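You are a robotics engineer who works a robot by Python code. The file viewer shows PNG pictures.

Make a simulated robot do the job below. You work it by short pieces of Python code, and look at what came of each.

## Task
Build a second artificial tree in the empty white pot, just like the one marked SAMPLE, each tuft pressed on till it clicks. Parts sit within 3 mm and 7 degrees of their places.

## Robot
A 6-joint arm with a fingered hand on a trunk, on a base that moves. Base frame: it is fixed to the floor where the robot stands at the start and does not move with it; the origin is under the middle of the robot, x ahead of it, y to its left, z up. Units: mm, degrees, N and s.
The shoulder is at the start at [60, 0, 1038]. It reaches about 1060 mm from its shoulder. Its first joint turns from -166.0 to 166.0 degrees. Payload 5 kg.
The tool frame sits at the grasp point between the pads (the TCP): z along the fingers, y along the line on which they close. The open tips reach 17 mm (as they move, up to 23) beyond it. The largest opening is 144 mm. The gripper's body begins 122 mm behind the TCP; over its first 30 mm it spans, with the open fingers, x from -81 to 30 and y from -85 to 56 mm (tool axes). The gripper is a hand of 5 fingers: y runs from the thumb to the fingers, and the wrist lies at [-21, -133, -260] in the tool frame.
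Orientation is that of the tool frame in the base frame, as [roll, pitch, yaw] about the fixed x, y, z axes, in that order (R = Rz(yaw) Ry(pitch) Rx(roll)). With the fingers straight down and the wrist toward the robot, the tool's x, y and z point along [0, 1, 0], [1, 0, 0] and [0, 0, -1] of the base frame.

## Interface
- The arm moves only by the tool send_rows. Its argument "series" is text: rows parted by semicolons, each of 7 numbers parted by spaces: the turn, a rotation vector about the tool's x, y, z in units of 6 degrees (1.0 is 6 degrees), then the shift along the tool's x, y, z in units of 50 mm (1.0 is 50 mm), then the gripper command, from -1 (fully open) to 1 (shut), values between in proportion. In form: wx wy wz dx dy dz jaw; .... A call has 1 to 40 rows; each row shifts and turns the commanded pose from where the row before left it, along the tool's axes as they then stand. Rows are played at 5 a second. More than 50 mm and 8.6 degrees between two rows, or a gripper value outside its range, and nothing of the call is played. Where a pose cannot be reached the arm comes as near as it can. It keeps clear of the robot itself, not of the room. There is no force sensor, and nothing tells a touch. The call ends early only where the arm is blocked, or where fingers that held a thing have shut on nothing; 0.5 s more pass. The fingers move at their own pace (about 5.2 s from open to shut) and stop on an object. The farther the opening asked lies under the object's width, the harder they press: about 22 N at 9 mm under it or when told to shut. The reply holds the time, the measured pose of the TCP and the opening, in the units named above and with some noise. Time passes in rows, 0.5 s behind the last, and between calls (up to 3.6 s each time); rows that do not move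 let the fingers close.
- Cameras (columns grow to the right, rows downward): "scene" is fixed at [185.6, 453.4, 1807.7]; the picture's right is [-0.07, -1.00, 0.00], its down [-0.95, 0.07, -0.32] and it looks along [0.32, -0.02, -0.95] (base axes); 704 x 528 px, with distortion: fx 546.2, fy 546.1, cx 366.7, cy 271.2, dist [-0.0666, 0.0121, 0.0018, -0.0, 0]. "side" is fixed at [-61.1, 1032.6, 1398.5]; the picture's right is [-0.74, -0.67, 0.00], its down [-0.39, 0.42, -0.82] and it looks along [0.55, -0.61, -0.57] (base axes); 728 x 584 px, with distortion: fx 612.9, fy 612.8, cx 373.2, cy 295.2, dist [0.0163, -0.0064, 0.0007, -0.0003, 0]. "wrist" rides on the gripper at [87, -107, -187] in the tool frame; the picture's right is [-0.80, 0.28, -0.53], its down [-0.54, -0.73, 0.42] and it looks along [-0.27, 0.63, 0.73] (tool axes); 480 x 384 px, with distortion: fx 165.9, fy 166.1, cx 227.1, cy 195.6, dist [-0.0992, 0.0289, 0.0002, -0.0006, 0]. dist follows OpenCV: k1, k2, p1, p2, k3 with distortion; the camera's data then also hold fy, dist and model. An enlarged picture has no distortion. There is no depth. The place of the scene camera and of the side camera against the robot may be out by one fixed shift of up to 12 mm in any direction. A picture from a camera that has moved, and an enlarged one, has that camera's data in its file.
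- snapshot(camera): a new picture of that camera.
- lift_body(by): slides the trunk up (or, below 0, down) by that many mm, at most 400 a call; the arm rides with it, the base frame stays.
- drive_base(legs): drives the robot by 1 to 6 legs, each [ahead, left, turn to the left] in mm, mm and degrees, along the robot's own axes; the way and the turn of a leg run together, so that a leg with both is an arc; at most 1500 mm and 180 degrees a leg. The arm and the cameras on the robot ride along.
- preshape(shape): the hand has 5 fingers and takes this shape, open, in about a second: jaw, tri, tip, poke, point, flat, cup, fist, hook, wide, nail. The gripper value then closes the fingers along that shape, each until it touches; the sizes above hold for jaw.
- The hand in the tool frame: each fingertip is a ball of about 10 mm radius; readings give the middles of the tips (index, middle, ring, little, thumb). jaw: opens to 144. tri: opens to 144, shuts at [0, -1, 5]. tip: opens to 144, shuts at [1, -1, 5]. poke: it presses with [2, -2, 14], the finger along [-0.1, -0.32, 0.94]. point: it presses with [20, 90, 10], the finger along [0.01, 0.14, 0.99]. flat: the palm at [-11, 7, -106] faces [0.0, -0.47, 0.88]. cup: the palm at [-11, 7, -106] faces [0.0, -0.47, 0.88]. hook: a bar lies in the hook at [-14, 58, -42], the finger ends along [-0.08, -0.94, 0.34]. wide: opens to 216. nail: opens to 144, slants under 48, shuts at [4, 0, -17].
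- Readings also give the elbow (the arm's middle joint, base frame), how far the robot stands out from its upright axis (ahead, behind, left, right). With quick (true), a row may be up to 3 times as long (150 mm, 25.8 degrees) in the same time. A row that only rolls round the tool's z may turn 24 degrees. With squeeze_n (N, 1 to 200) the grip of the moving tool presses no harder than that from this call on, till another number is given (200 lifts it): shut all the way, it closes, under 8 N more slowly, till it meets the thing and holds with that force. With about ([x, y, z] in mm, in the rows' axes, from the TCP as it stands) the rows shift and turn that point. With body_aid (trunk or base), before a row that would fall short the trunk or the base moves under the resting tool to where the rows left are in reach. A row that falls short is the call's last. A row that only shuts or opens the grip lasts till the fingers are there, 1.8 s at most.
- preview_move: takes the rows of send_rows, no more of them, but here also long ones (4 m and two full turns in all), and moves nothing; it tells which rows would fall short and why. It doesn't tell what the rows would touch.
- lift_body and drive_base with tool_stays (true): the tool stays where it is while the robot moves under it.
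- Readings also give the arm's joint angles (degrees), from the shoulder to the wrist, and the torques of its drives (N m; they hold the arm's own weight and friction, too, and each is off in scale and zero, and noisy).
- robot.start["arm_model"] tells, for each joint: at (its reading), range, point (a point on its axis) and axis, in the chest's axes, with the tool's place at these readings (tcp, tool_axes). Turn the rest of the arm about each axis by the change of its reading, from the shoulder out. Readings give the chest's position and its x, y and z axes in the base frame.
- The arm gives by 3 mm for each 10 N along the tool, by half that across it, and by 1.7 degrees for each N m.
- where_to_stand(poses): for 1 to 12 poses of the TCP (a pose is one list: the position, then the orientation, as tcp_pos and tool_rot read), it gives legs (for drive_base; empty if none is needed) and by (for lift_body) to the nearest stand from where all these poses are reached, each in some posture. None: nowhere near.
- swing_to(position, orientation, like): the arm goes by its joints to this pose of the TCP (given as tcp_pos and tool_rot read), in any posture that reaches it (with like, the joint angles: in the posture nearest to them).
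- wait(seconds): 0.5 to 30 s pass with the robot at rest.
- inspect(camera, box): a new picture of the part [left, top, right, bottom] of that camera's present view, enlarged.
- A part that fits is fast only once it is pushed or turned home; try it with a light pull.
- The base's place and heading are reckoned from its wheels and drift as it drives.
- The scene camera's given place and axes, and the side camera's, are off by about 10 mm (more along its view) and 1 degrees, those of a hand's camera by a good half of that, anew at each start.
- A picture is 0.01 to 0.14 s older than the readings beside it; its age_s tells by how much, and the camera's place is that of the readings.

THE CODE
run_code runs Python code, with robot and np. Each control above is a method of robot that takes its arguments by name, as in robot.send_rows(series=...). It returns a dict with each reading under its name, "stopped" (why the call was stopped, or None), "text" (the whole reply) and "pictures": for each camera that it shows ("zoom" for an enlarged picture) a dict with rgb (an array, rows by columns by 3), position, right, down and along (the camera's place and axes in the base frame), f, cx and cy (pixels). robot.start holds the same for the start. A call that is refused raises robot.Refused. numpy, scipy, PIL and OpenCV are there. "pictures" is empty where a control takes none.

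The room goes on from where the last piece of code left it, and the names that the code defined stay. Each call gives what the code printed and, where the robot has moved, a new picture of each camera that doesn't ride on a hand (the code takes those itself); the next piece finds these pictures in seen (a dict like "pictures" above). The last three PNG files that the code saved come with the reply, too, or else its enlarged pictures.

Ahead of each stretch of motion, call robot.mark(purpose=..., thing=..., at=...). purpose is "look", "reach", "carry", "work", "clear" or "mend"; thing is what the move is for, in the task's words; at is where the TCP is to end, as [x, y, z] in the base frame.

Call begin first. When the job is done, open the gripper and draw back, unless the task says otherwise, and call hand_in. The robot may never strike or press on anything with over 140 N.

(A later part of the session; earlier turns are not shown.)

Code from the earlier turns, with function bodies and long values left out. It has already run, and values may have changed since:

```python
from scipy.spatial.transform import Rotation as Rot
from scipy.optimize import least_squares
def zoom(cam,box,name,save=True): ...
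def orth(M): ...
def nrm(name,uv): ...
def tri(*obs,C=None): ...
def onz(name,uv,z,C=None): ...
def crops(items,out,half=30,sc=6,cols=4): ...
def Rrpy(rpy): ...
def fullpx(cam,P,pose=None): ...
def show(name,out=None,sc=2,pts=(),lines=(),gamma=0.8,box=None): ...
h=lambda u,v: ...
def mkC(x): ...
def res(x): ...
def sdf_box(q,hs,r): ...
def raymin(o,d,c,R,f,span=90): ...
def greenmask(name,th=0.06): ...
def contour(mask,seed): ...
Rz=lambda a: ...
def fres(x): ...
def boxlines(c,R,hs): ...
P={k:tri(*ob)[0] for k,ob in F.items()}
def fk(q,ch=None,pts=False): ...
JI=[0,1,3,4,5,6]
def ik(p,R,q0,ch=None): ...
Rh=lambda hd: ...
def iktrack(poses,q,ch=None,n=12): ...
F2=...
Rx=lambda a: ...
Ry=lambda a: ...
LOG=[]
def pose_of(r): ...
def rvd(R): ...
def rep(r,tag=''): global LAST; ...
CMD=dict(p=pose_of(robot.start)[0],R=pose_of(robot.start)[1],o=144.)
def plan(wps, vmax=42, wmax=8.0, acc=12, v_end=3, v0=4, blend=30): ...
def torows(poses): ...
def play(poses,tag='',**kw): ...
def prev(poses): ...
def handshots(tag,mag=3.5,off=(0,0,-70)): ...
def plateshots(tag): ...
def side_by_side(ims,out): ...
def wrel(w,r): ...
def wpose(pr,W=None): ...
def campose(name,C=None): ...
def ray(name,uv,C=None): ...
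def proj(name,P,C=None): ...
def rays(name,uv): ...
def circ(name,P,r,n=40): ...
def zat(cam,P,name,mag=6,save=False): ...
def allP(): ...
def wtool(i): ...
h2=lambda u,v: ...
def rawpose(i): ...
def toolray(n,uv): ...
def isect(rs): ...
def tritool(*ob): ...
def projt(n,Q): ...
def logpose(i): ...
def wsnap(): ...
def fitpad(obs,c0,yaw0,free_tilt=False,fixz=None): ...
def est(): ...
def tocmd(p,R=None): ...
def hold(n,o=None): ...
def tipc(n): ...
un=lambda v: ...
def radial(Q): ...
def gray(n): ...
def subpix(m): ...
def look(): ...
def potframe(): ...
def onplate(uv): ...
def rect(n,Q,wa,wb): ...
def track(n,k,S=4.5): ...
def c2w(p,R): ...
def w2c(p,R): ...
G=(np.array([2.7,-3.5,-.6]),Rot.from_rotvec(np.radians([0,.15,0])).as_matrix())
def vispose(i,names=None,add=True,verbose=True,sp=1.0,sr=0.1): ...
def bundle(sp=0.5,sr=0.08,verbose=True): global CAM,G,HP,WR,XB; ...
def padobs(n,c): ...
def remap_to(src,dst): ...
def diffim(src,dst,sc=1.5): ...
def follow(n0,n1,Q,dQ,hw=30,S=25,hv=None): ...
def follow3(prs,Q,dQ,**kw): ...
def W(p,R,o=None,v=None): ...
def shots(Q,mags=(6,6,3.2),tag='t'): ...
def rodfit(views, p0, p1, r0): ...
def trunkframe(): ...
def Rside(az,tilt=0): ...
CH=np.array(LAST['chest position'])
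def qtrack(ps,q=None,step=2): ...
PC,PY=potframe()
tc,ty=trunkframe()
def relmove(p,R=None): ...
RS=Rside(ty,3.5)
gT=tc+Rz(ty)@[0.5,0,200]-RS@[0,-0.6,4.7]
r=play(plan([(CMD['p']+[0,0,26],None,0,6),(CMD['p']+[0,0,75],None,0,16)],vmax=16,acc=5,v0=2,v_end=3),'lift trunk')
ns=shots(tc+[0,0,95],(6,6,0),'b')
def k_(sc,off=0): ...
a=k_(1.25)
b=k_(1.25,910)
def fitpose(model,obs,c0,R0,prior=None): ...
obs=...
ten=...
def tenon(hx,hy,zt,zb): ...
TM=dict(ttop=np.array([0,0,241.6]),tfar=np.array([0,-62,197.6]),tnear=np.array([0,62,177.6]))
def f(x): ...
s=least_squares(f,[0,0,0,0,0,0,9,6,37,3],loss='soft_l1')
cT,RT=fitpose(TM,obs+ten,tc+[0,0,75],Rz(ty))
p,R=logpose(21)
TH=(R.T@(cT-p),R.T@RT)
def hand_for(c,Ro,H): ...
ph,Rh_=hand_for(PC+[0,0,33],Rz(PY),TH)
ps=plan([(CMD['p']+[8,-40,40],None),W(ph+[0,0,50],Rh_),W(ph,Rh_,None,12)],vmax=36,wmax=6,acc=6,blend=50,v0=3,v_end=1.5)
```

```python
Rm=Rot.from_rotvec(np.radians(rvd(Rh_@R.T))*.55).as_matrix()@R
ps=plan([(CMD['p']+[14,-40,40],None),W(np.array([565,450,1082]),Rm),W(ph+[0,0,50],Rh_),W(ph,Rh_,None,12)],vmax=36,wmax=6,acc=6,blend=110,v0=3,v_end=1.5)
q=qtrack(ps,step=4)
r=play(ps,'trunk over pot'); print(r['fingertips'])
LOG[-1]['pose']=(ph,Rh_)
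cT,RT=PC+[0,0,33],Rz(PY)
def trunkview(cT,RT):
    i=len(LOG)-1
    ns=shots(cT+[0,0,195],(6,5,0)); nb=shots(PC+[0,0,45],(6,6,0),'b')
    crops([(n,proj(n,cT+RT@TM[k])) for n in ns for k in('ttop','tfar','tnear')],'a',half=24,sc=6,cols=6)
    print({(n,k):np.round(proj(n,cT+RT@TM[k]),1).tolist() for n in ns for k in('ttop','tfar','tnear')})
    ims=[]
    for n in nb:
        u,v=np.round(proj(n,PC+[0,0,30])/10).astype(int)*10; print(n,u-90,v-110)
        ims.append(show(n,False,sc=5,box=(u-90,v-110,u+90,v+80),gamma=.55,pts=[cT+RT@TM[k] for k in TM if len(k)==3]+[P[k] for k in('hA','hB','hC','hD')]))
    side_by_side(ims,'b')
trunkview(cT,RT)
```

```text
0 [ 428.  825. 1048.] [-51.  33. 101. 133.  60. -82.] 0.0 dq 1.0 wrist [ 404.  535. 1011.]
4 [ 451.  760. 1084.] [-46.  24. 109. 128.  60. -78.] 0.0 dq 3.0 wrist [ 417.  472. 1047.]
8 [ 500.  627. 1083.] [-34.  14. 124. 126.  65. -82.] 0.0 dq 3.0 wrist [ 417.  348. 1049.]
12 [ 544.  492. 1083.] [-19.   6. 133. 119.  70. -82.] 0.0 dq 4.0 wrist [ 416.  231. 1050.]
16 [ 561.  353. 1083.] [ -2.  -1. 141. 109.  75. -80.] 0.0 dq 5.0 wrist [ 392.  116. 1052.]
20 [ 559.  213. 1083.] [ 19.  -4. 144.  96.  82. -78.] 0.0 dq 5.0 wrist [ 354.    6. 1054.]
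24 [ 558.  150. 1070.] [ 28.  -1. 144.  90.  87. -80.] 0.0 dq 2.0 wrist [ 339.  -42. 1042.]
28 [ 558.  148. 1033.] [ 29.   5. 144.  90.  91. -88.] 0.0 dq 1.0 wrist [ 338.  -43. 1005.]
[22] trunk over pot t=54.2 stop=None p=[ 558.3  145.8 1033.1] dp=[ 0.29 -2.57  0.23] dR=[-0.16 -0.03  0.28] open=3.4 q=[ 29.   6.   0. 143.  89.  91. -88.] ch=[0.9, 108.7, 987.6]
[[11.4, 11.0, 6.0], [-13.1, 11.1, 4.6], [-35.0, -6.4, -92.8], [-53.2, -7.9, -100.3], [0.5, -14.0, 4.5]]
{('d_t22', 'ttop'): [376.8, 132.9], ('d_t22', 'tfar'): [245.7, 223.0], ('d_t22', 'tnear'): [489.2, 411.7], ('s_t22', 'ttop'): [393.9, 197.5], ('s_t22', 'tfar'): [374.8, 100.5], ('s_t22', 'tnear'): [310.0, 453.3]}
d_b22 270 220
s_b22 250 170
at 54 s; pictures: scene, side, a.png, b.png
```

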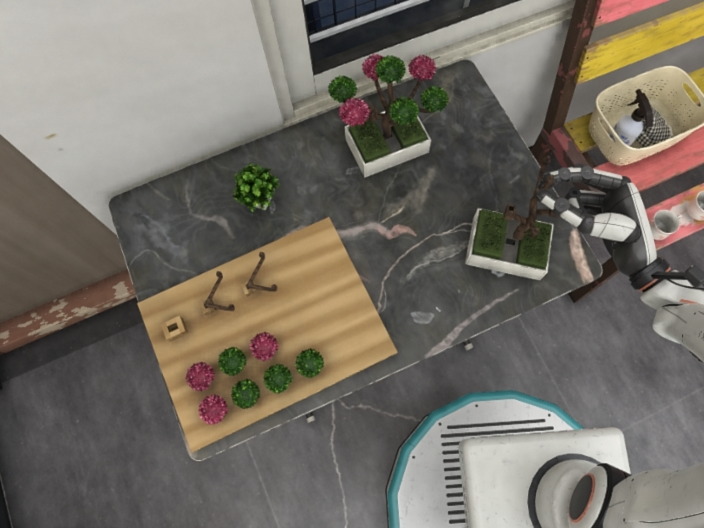

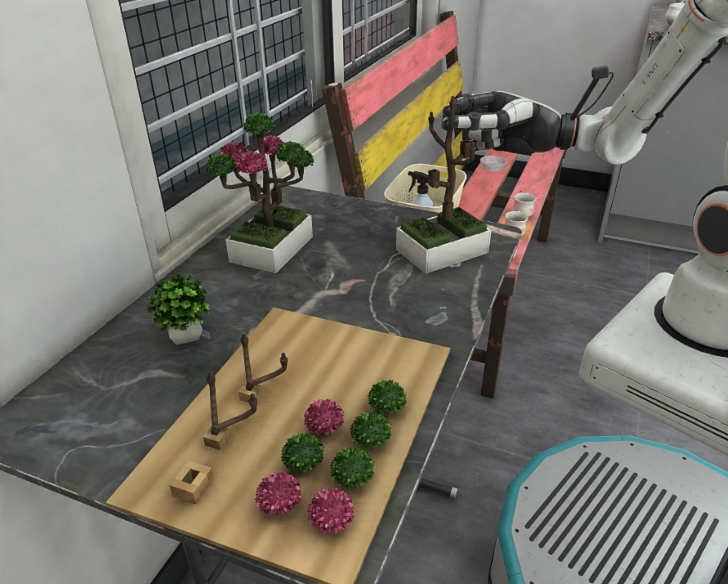

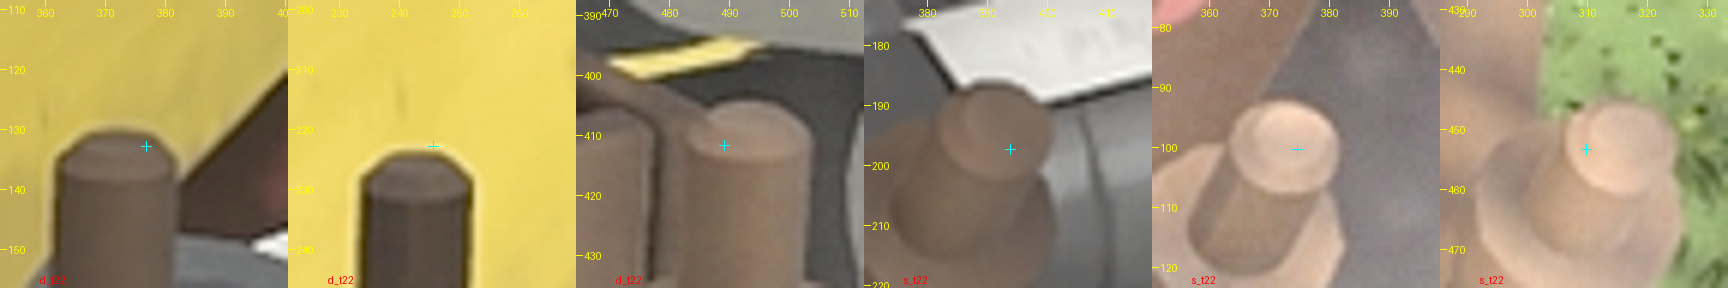

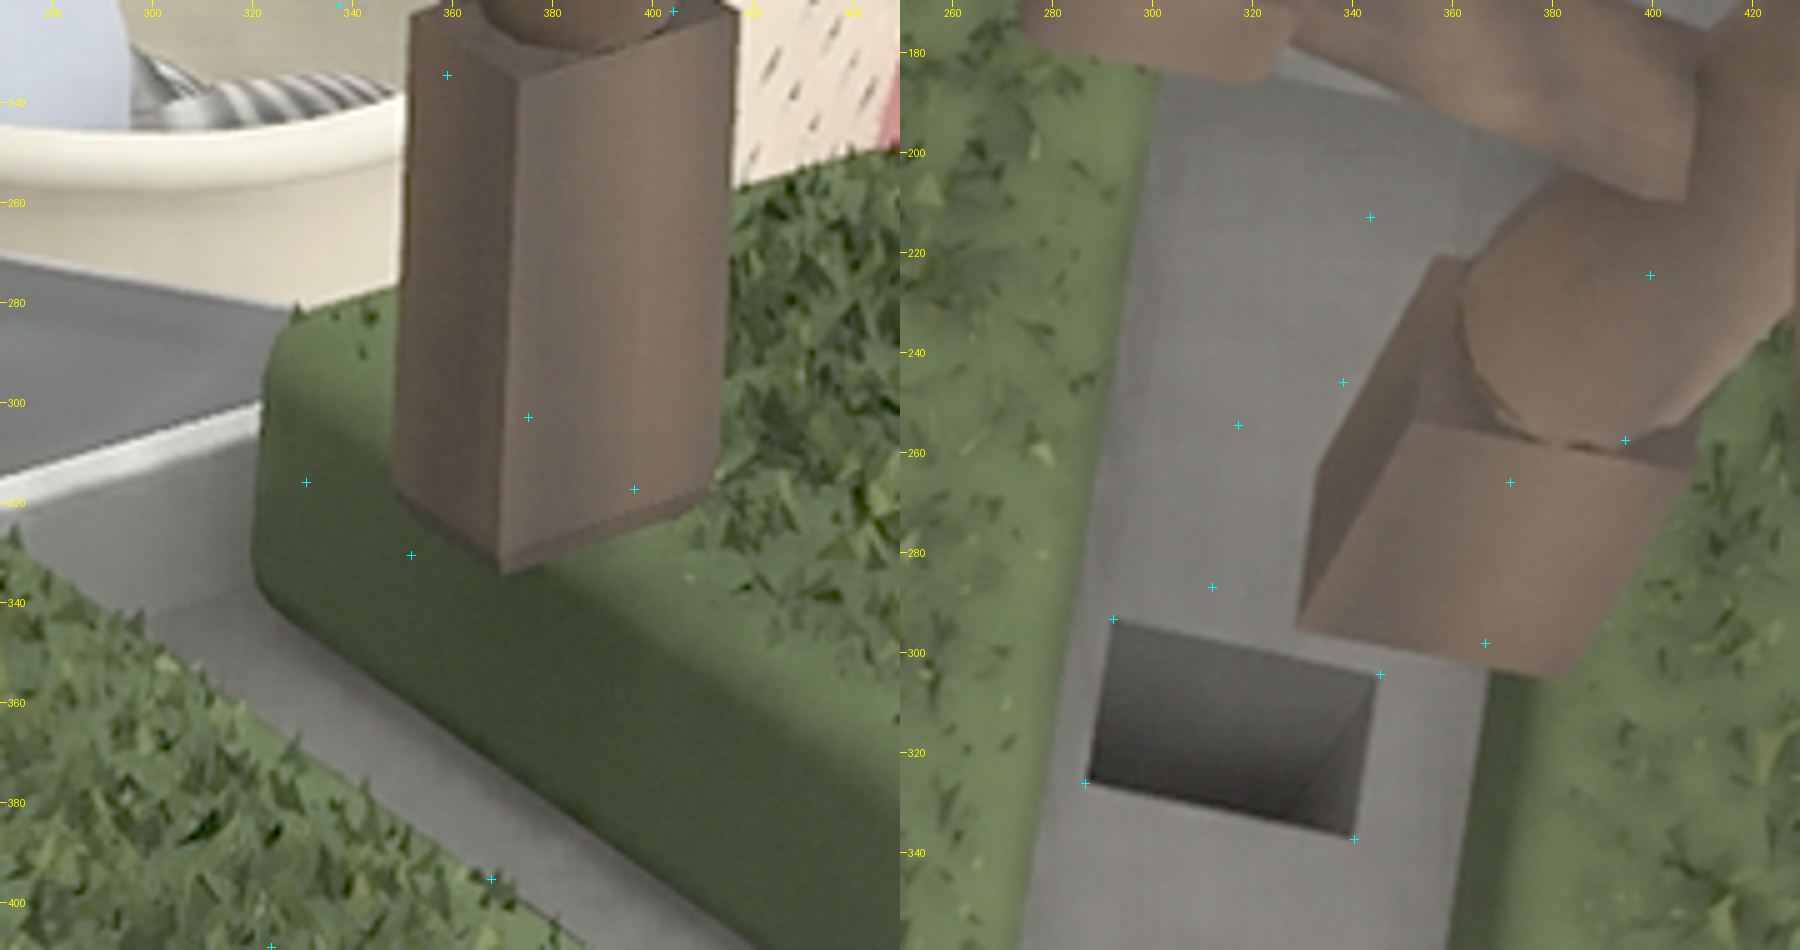

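```python
def kb(sc,x0,y0,off=0): return lambda u,v:(x0+(u-off+.5)/sc-.5,y0+(v+.5)/sc-.5)
a=kb(5,270,220);b=kb(5,250,170,900)
obs=[('ttop','d_t22',(371.7,132)),('tfar','d_t22',(242.7,225.6)),('tnear','d_t22',(493.5,406.8)),('ttop','s_t22',(392.2,192)),('tfar','s_t22',(373.3,98.5)),('tnear','s_t22',(316,451.8)),
('tFL','d_b22',a(411,16)),('tNL','d_b22',a(518,82)),('tNR','d_b22',a(738,10)),('bFL','d_b22',a(391,484)),('bNL','d_b22',a(501,557)),('bNR','d_b22',a(718,480)),
('tFL','s_b22',b(1437,254)),('tNL','s_b22',b(1414,419)),('tNR','s_b22',b(1693,471)),('bFL','s_b22',b(1316,468)),('bNL','s_b22',b(1295,628)),('bNR','s_b22',b(1570,679))]
cT,RT=fitpose(TM,obs,cT,RT); print((cT-PC)@Rz(PY),rvd(Rz(PY).T@RT))
def objmove(c,Ro,c2,R2):
    pe,Re=logpose(len(LOG)-1); dR=R2@Ro.T
    return relmove(np.asarray(c2)+dR@(pe-c),dR@Re)
def setpred(): 
    i=len(LOG)-1; p,R=logpose(i-1); a,b=LOG[i-1]['cmd'],LOG[i]['cmd']; LOG[i]['pose']=(p+G[1]@(b[0]-a[0]),R@a[1].T@b[1])
w1=objmove(cT,RT,PC+[0,0,24],Rz(PY)); w2=objmove(cT,RT,PC+[0,0,8],Rz(PY))
r=play(plan([w1,w2],vmax=5,wmax=1,acc=2,v0=2,v_end=1,blend=4),'trunk hover'); setpred(); print(r['fingertips'])
cT,RT=PC+[0,0,8],Rz(PY); trunkview(cT,RT)
```

```text
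res dttop:1.2 dtfar:1.0 dtnear:1.3 sttop:0.7 stfar:0.8 stnear:1.0 dtFL:2.0 dtNL:1.7 dtNR:1.8 dbFL:0.3 dbNL:1.1 dbNR:0.2 stFL:0.1 stNL:0.0 stNR:1.0 sbFL:0.7 sbNL:0.9 sbNR:0.8
[-5.7   1.67 32.59] [0.87 1.46 0.8 ]
[23] trunk hover t=56.1 stop=None p=[ 556.9  146.3 1007.5] dp=[ 0.12 -3.03 -0.75] dR=[-0.36  0.05  0.17] open=3.4 q=[ 29.  11.   0. 144.  90.  96. -96.] ch=[0.9, 108.6, 987.6]
[[11.4, 11.0, 6.0], [-13.1, 11.1, 4.6], [-35.0, -6.4, -92.8], [-53.2, -7.9, -100.3], [0.5, -14.0, 4.5]]
{('d_t23', 'ttop'): [376.2, 138.7], ('d_t23', 'tfar'): [248.4, 221.8], ('d_t23', 'tnear'): [485.9, 411.7], ('s_t23', 'ttop'): [389.7, 202.5], ('s_t23', 'tfar'): [372.7, 105.7], ('s_t23', 'tnear'): [309.3, 449.5]}
d_b23 270 220
s_b23 250 170
at 56 s; pictures: scene, side, a.png, b.png
```

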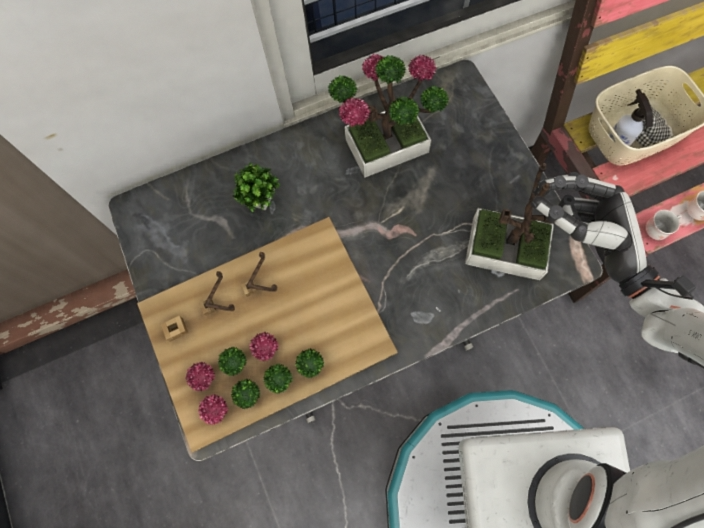

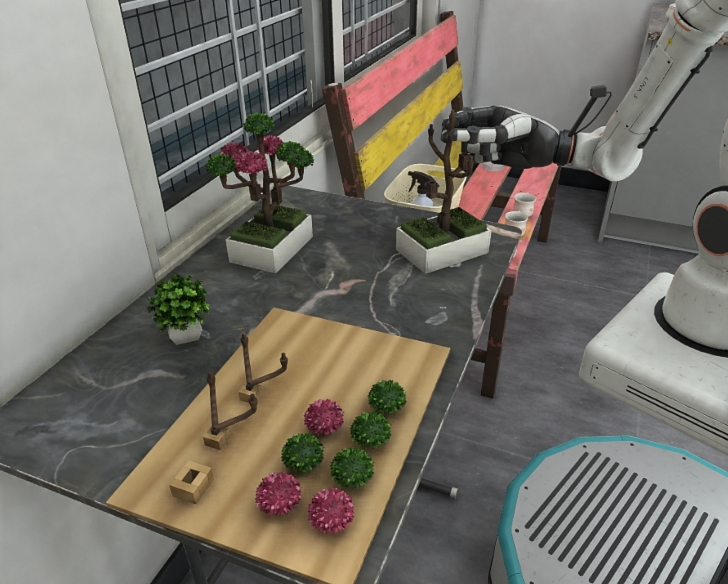

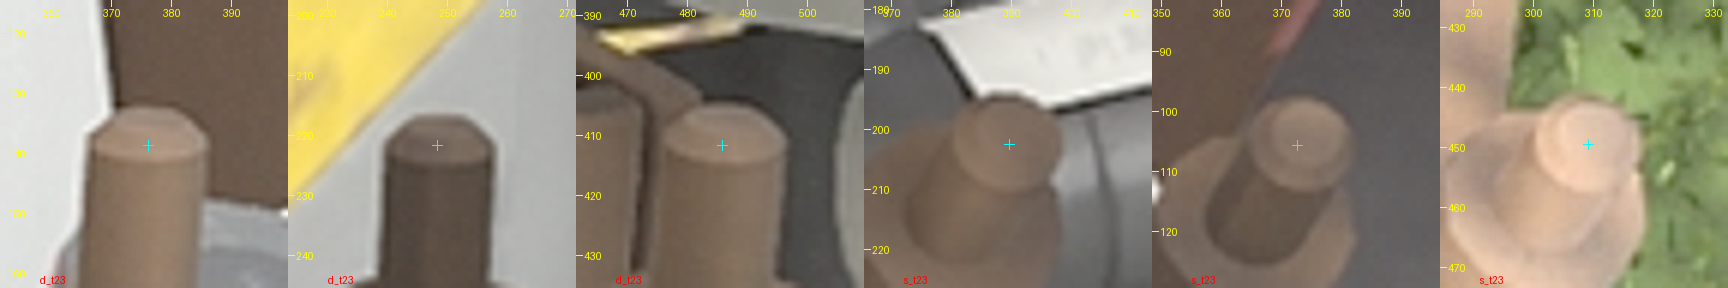

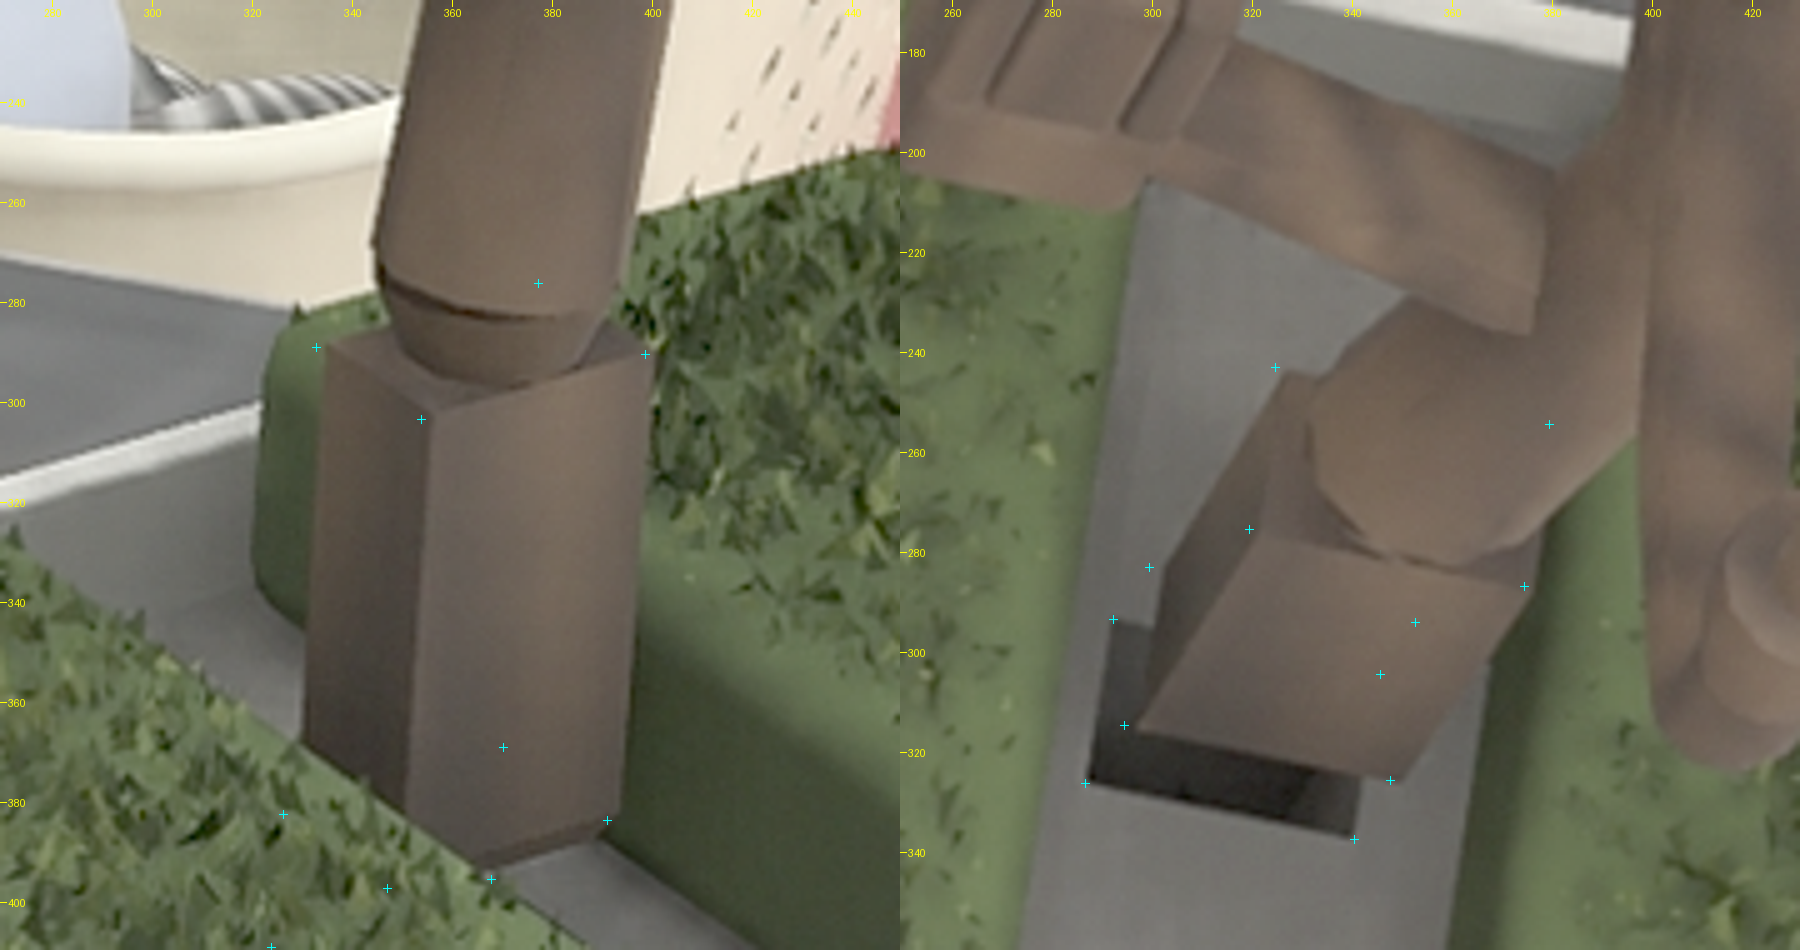

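```python
obs=[('ttop','d_t23',(376.2,134.8)),('tfar','d_t23',(248.7,218.8)),('tnear','d_t23',(486.5,407.5)),('ttop','s_t23',(389.8,200)),('tfar','s_t23',(373.8,103.3)),('tnear','s_t23',(309.8,447.5)),
('tFL','d_b23',a(326,344)),('tNL','d_b23',a(432,414)),('tNR','d_b23',a(653,351)),('bNR','d_b23',a(617,812)),
('tFL','s_b23',b(1287,371)),('tNL','s_b23',b(1261,537)),('tNR','s_b23',b(1537,589)),('bFL','s_b23',b(1161,574)),('bNL','s_b23',b(1137,729)),('bNR','s_b23',b(1402,782))]
cT,RT=fitpose(TM,obs,cT,RT); print((cT-PC)@Rz(PY),rvd(Rz(PY).T@RT))
d=PC-cT; print(LAST['joint torques'])
r=play(plan([(CMD['p']+[d[0],d[1],-3],None),(CMD['p']+d+[0,0,-4],None)],vmax=2.5,wmax=1,acc=1.5,v0=1.5,v_end=1,blend=1),'trunk enter'); setpred(); print(r['joint torques'])
cT=PC+[0,0,-4]; trunkview(cT,RT)
```

```text
res dttop:1.2 dtfar:1.0 dtnear:0.7 sttop:0.9 stfar:1.0 stnear:0.7 dtFL:1.2 dtNL:1.0 dtNR:1.6 dbNR:0.8 stFL:0.4 stNL:1.0 stNR:0.4 sbFL:0.5 sbNL:0.5 sbNR:0.7
[-0.62  0.54  8.78] [ 0.25  0.14 -0.08]
[-0.8, -18.13, 0.64, -10.64, 1.19, 3.25, 0.05]
[24] trunk enter t=57.6 stop=None p=[558.  148.2 995.8] dp=[ 0.52 -1.57  0.33] dR=[-0.36  0.05  0.17] open=3.4 q=[ 28.  13.   0. 144.  90.  97. -98.] ch=[1.0, 108.6, 987.6]
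[0.23, -18.06, 0.76, -9.81, 0.8, 3.29, 0.0]
{('d_t24', 'ttop'): [369.6, 137.8], ('d_t24', 'tfar'): [242.6, 219.6], ('d_t24', 'tnear'): [480.4, 411.0], ('s_t24', 'ttop'): [387.4, 198.8], ('s_t24', 'tfar'): [371.6, 102.8], ('s_t24', 'tnear'): [308.6, 443.4]}
d_b24 270 220
s_b24 250 170
at 58 s; pictures: scene, side, a.png, b.png
```

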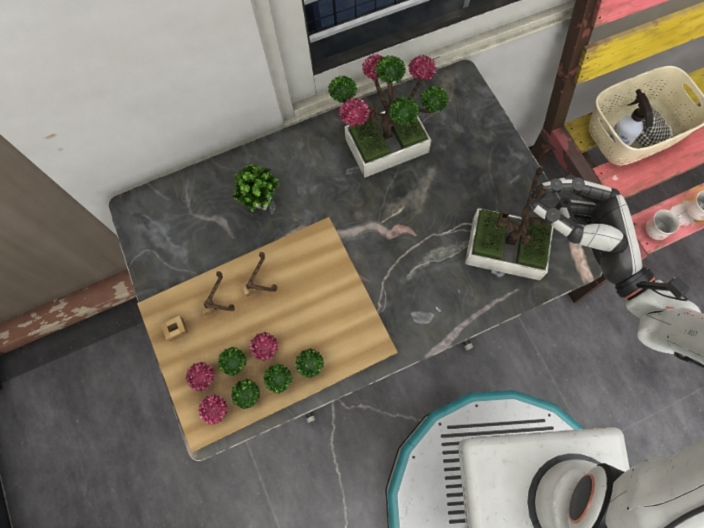

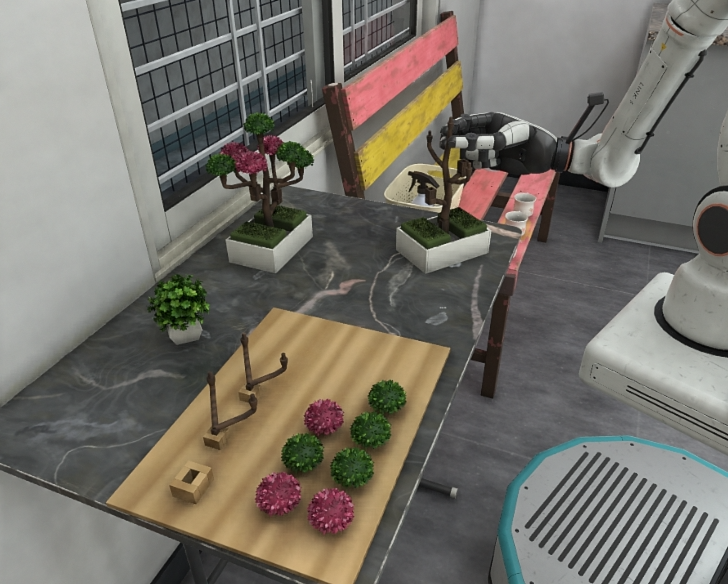

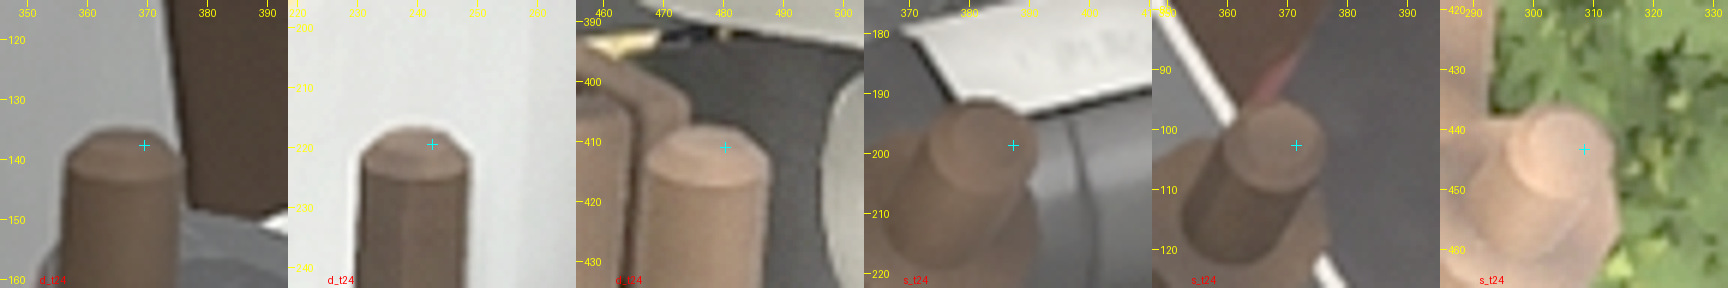

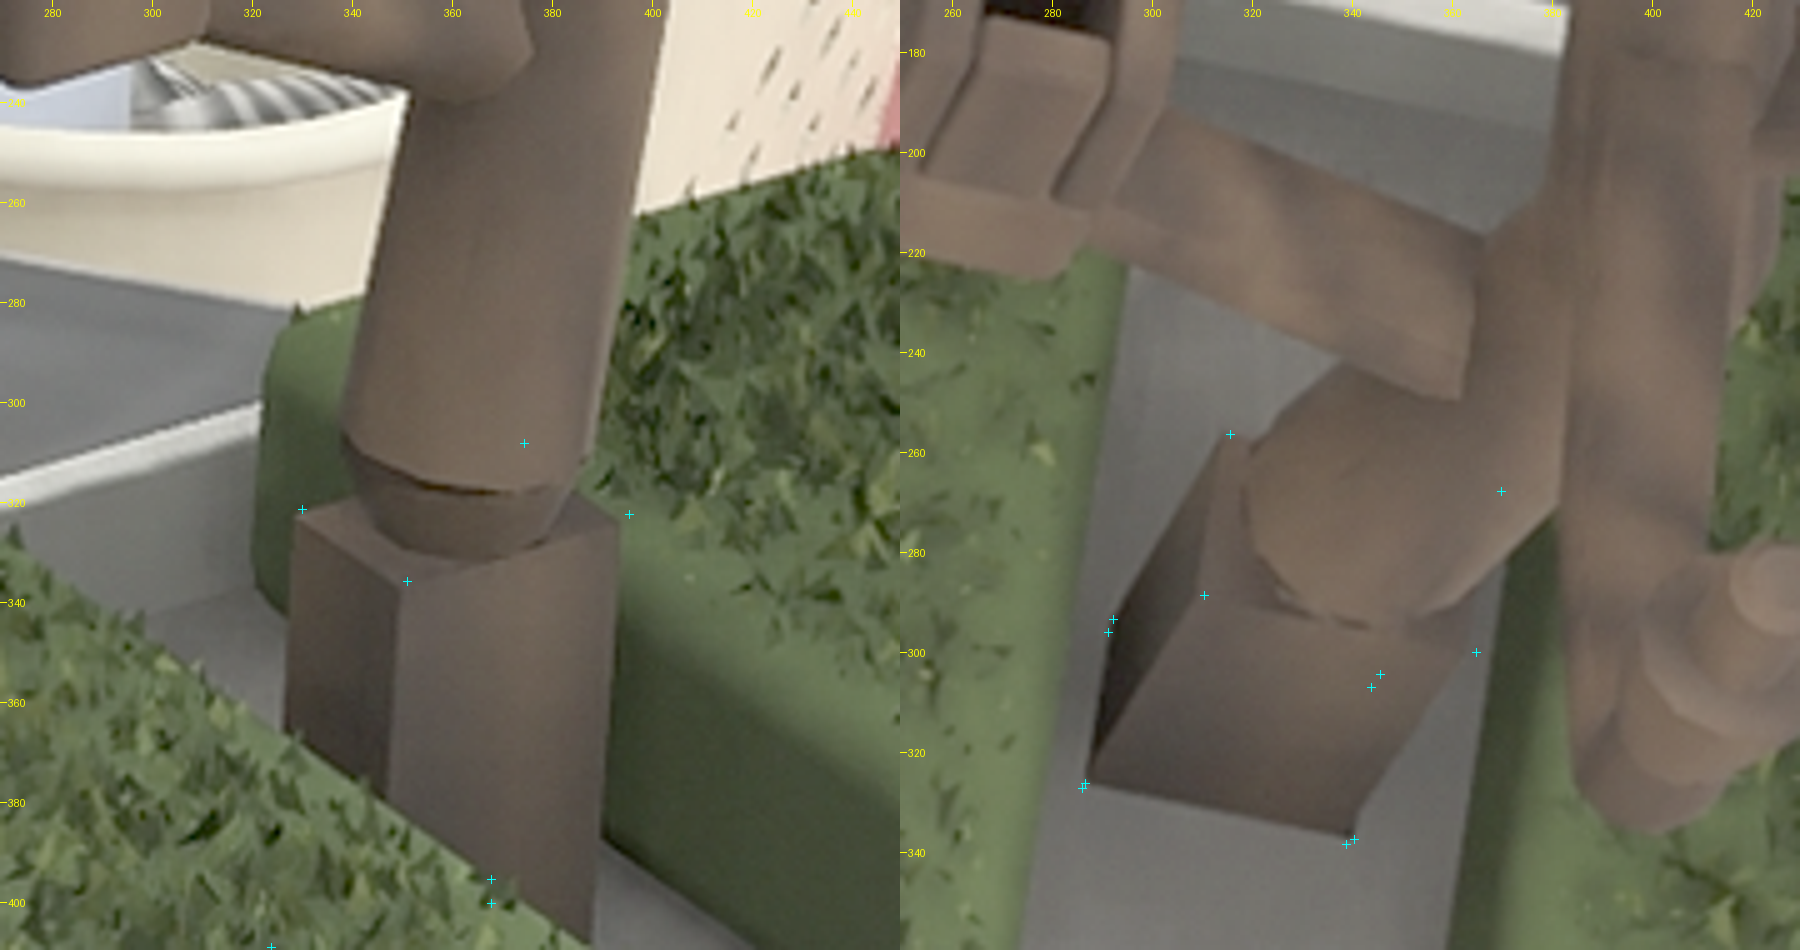

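```python
SC=(P['smA']+P['smC'])/2; SC[2]=PC[2]; SY=np.degrees(np.arctan2(*(P['smD']-P['smC'])[[1,0]])); print(P['smA'][2],P['smC'][2],P['potA'][2],P['potC'][2])
def zon(n,uv,xy):
    o,d=ray(n,uv); t=((np.asarray(xy[:2])-o[:2])@d[:2])/(d[:2]@d[:2]); Q=o+t*d; return Q[2],np.linalg.norm(Q[:2]-xy[:2])
print('collar bottom',np.array(zon('d_smp_top',h(727,480),SC))-[PC[2]+219.7,0])
SK={k:(P[k]-tc)@Rz(ty) for k in F2}; LO=np.mean([SK['lo'+k] for k in('FL','FR','NR','NL')],0); HI=np.mean([SK['hi'+k] for k in('FL','FR','NR','NL')],0); print(LO,HI)
def trunklines(c,R):
    L=boxlines(c+R@[0,0,19.8],R,np.array([9,6,17.5]))
    for S_ in(LO,HI): L+=boxlines(c+R@(S_-[0,0,8]),R,np.array([7.9,8.3,8]))
    return L
side_by_side([show('d_trunk_lo',False,sc=2,box=(80,160,450,460),lines=trunklines(tc,Rz(ty)),gamma=.6),show('d_smp_pot',False,sc=3,box=(220,0,460,200),lines=trunklines(SC+[0,0,-36],Rz(SY+180)),gamma=.6),show('s_smp_pot',False,sc=5,box=(310,230,410,330),lines=trunklines(SC+[0,0,-36],Rz(SY+180)),gamma=.6)],'a')
```

```text
810.9795598012109 811.1492630574097 810.906204099139 810.5940283546759
collar bottom [-33.21   0.27]
[ 35.95  -0.04 111.36] [-36.09   0.04 151.66]
at 58 s; pictures: a.png
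```

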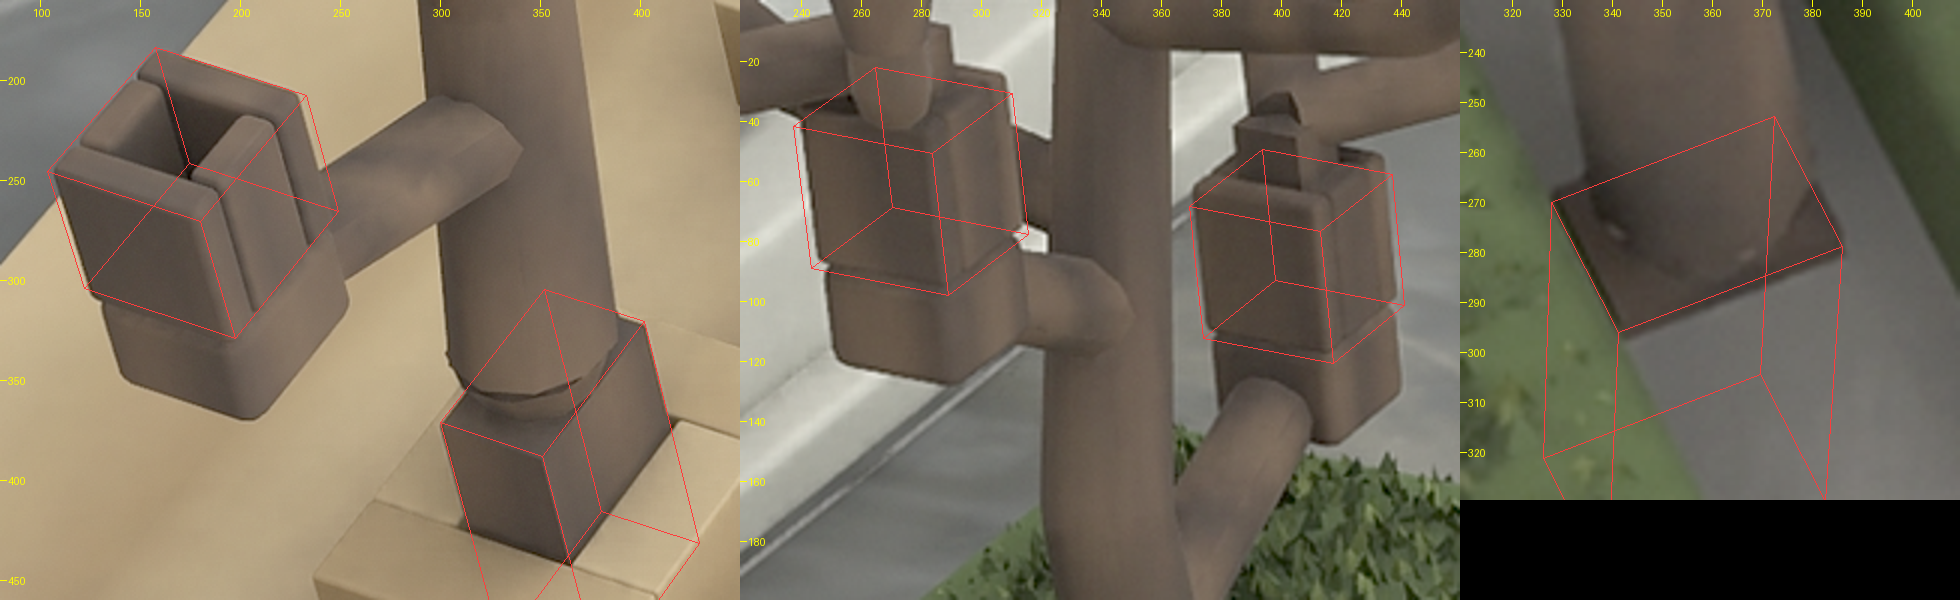

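```python
Q,e=tri(('d_t24',(366,137.5)),('s_t24',(383.2,196.7))); print(Q-PC,e)
d=np.r_[(PC-Q)[:2]*.83,-34.3-(Q[2]-PC[2]-242)]; print(d)
r=play(plan([(CMD['p']+[d[0],d[1],-8],None),(CMD['p']+d,None)],vmax=4,wmax=1,acc=1.5,v0=1.5,v_end=1,blend=2),'trunk in'); setpred(); print(r['joint torques'],r['fingertips'])
cT,RT=PC+[0,0,-34.3],Rz(PY); trunkview(cT,RT)
```

```text
[  1.73   1.58 237.91] 0.1348270172319187
[ -1.44  -1.31 -30.21]
[25] trunk in t=59.9 stop=None p=[558.1 146.3 966.4] dp=[ 2.06 -2.16  1.14] dR=[-0.27  0.01  0.17] open=3.4 q=[  29.   19.    0.  143.   89.  101. -104.] ch=[0.9, 108.6, 987.7]
[0.36, -19.05, 0.63, -7.23, 0.46, 2.32, -0.12] [[11.4, 11.0, 6.0], [-13.1, 11.1, 4.6], [-35.0, -6.4, -92.8], [-53.2, -7.9, -100.3], [0.5, -14.0, 4.5]]
{('d_t25', 'ttop'): [374.8, 146.4], ('d_t25', 'tfar'): [250.4, 219.5], ('d_t25', 'tnear'): [481.9, 413.8], ('s_t25', 'ttop'): [386.4, 206.3], ('s_t25', 'tfar'): [372.5, 109.5], ('s_t25', 'tnear'): [310.9, 440.9]}
d_b25 270 220
s_b25 250 170
at 60 s; pictures: scene, side, a.png, b.png
```

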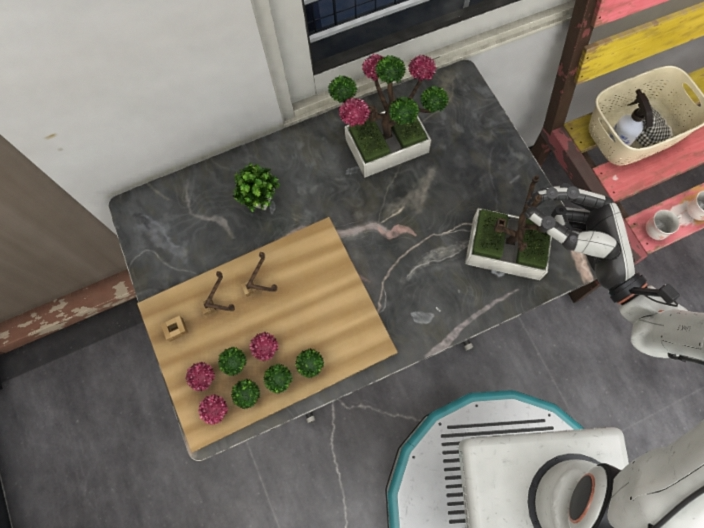

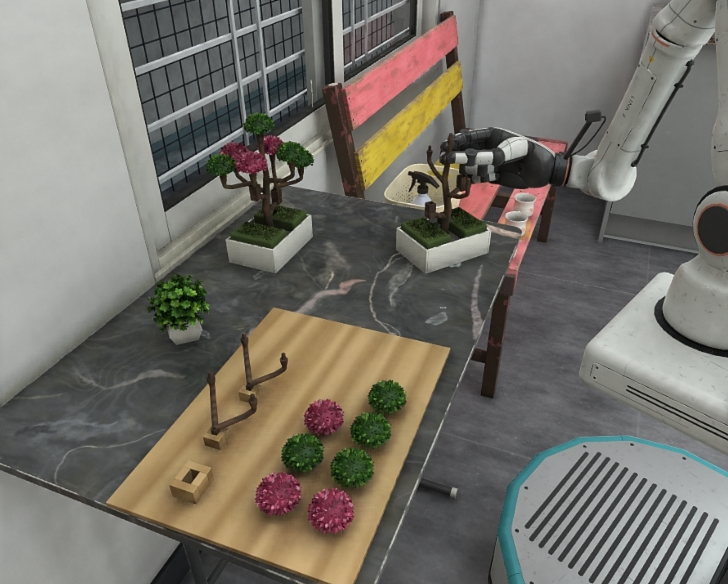

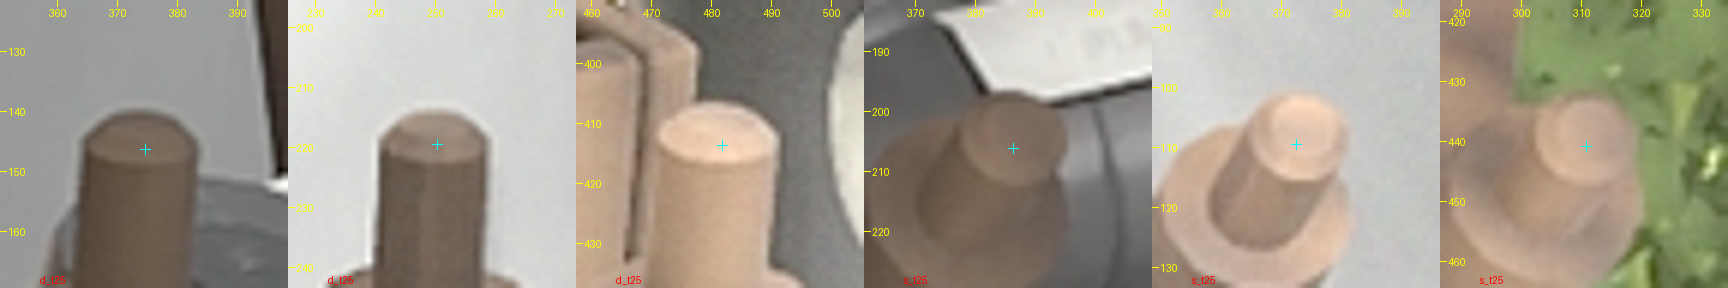

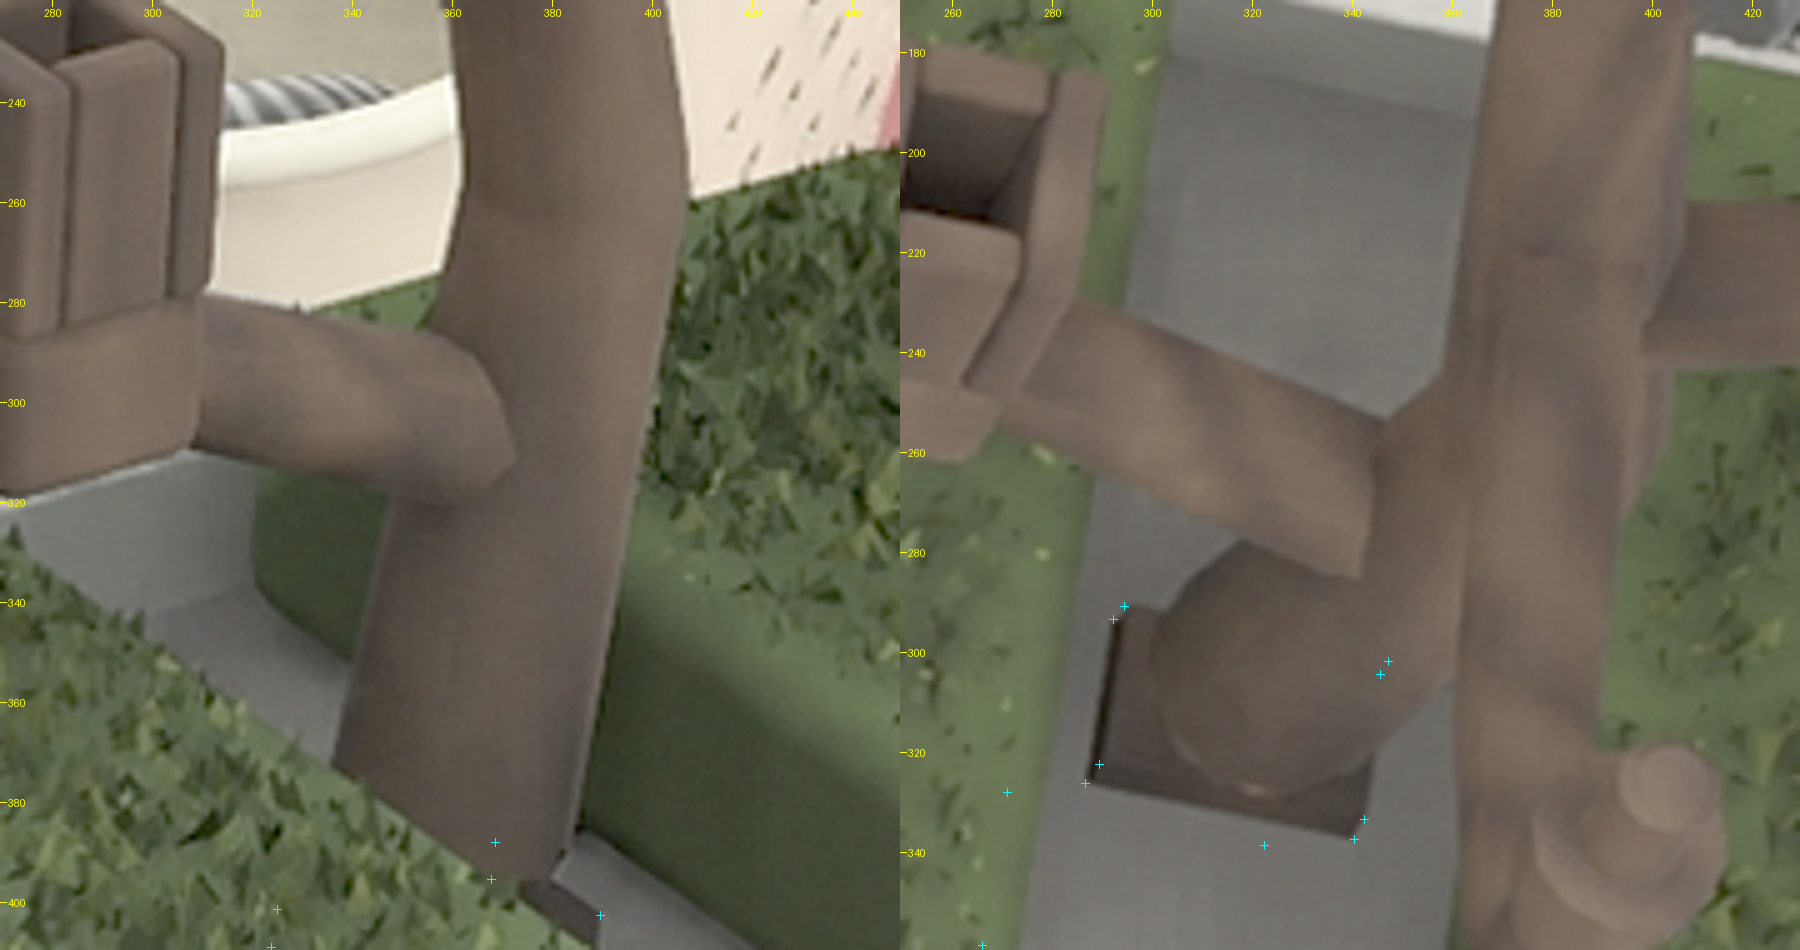

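```python
def sockshots(): return shots(PC+Rz(PY)@LO+[0,0,-34],(6,6,0),'k')
def Fz(r0,r1):
    q=np.array(r1['joint angles']); pp,RR,PP,AA=fk(q,CH,True)
    J=np.array([np.cross(AA[i],pp-PP[i])/1000 for i in JI]); dt=(np.array(r1['joint torques'])-np.array(r0['joint torques']))[JI]; w=1/np.array([.5,.6,.5,.15,.15,.15])
    return -np.linalg.lstsq(J*w[:,None],dt*w,rcond=None)[0]
n0=sockshots(); Qs=PC+Rz(PY)@LO+[0,0,-38]
r=play([(CMD['p']+[0,0,-1.0*i],CMD['R'],0) for i in(1,2,3,4)],'trunk press'); setpred(); print(r['joint torques'],'F',Fz(LOG[24]['r'],LOG[25]['r']),Fz(LOG[24]['r'],r),r['fingertips'])
n1=sockshots(); follow3(list(zip(n0,n1)),Qs,np.zeros(3),hw=20,S=10)
trunkview(cT,RT)
```

```text
[26] trunk press t=60.9 stop=None p=[556.7 146.6 965. ] dp=[ 0.66 -1.86  3.74] dR=[-0.14 -0.17  0.06] open=3.4 q=[  29.   20.    0.  143.   89.  102. -105.] ch=[0.6, 108.6, 987.8]
[-0.22, -15.22, 0.55, -5.4, -0.27, 0.29, -0.6] F [2.85 0.99 3.  ] [ 1.95 -0.2  10.72] [[13.3, 10.8, 5.8], [-13.1, 11.1, 4.6], [-35.0, -6.4, -92.8], [-53.2, -7.9, -100.3], [1.6, -14.0, 4.1]]
   moved [-0.4  -0.27  0.15] err 0.02 ncc [0.97, 0.99]
{('d_t26', 'ttop'): [374.8, 146.4], ('d_t26', 'tfar'): [250.4, 219.5], ('d_t26', 'tnear'): [481.9, 413.8], ('s_t26', 'ttop'): [386.4, 206.3], ('s_t26', 'tfar'): [372.5, 109.5], ('s_t26', 'tnear'): [310.9, 440.9]}
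d_b26 270 220
s_b26 250 170
at 61 s; pictures: scene, side, a.png, b.png
```

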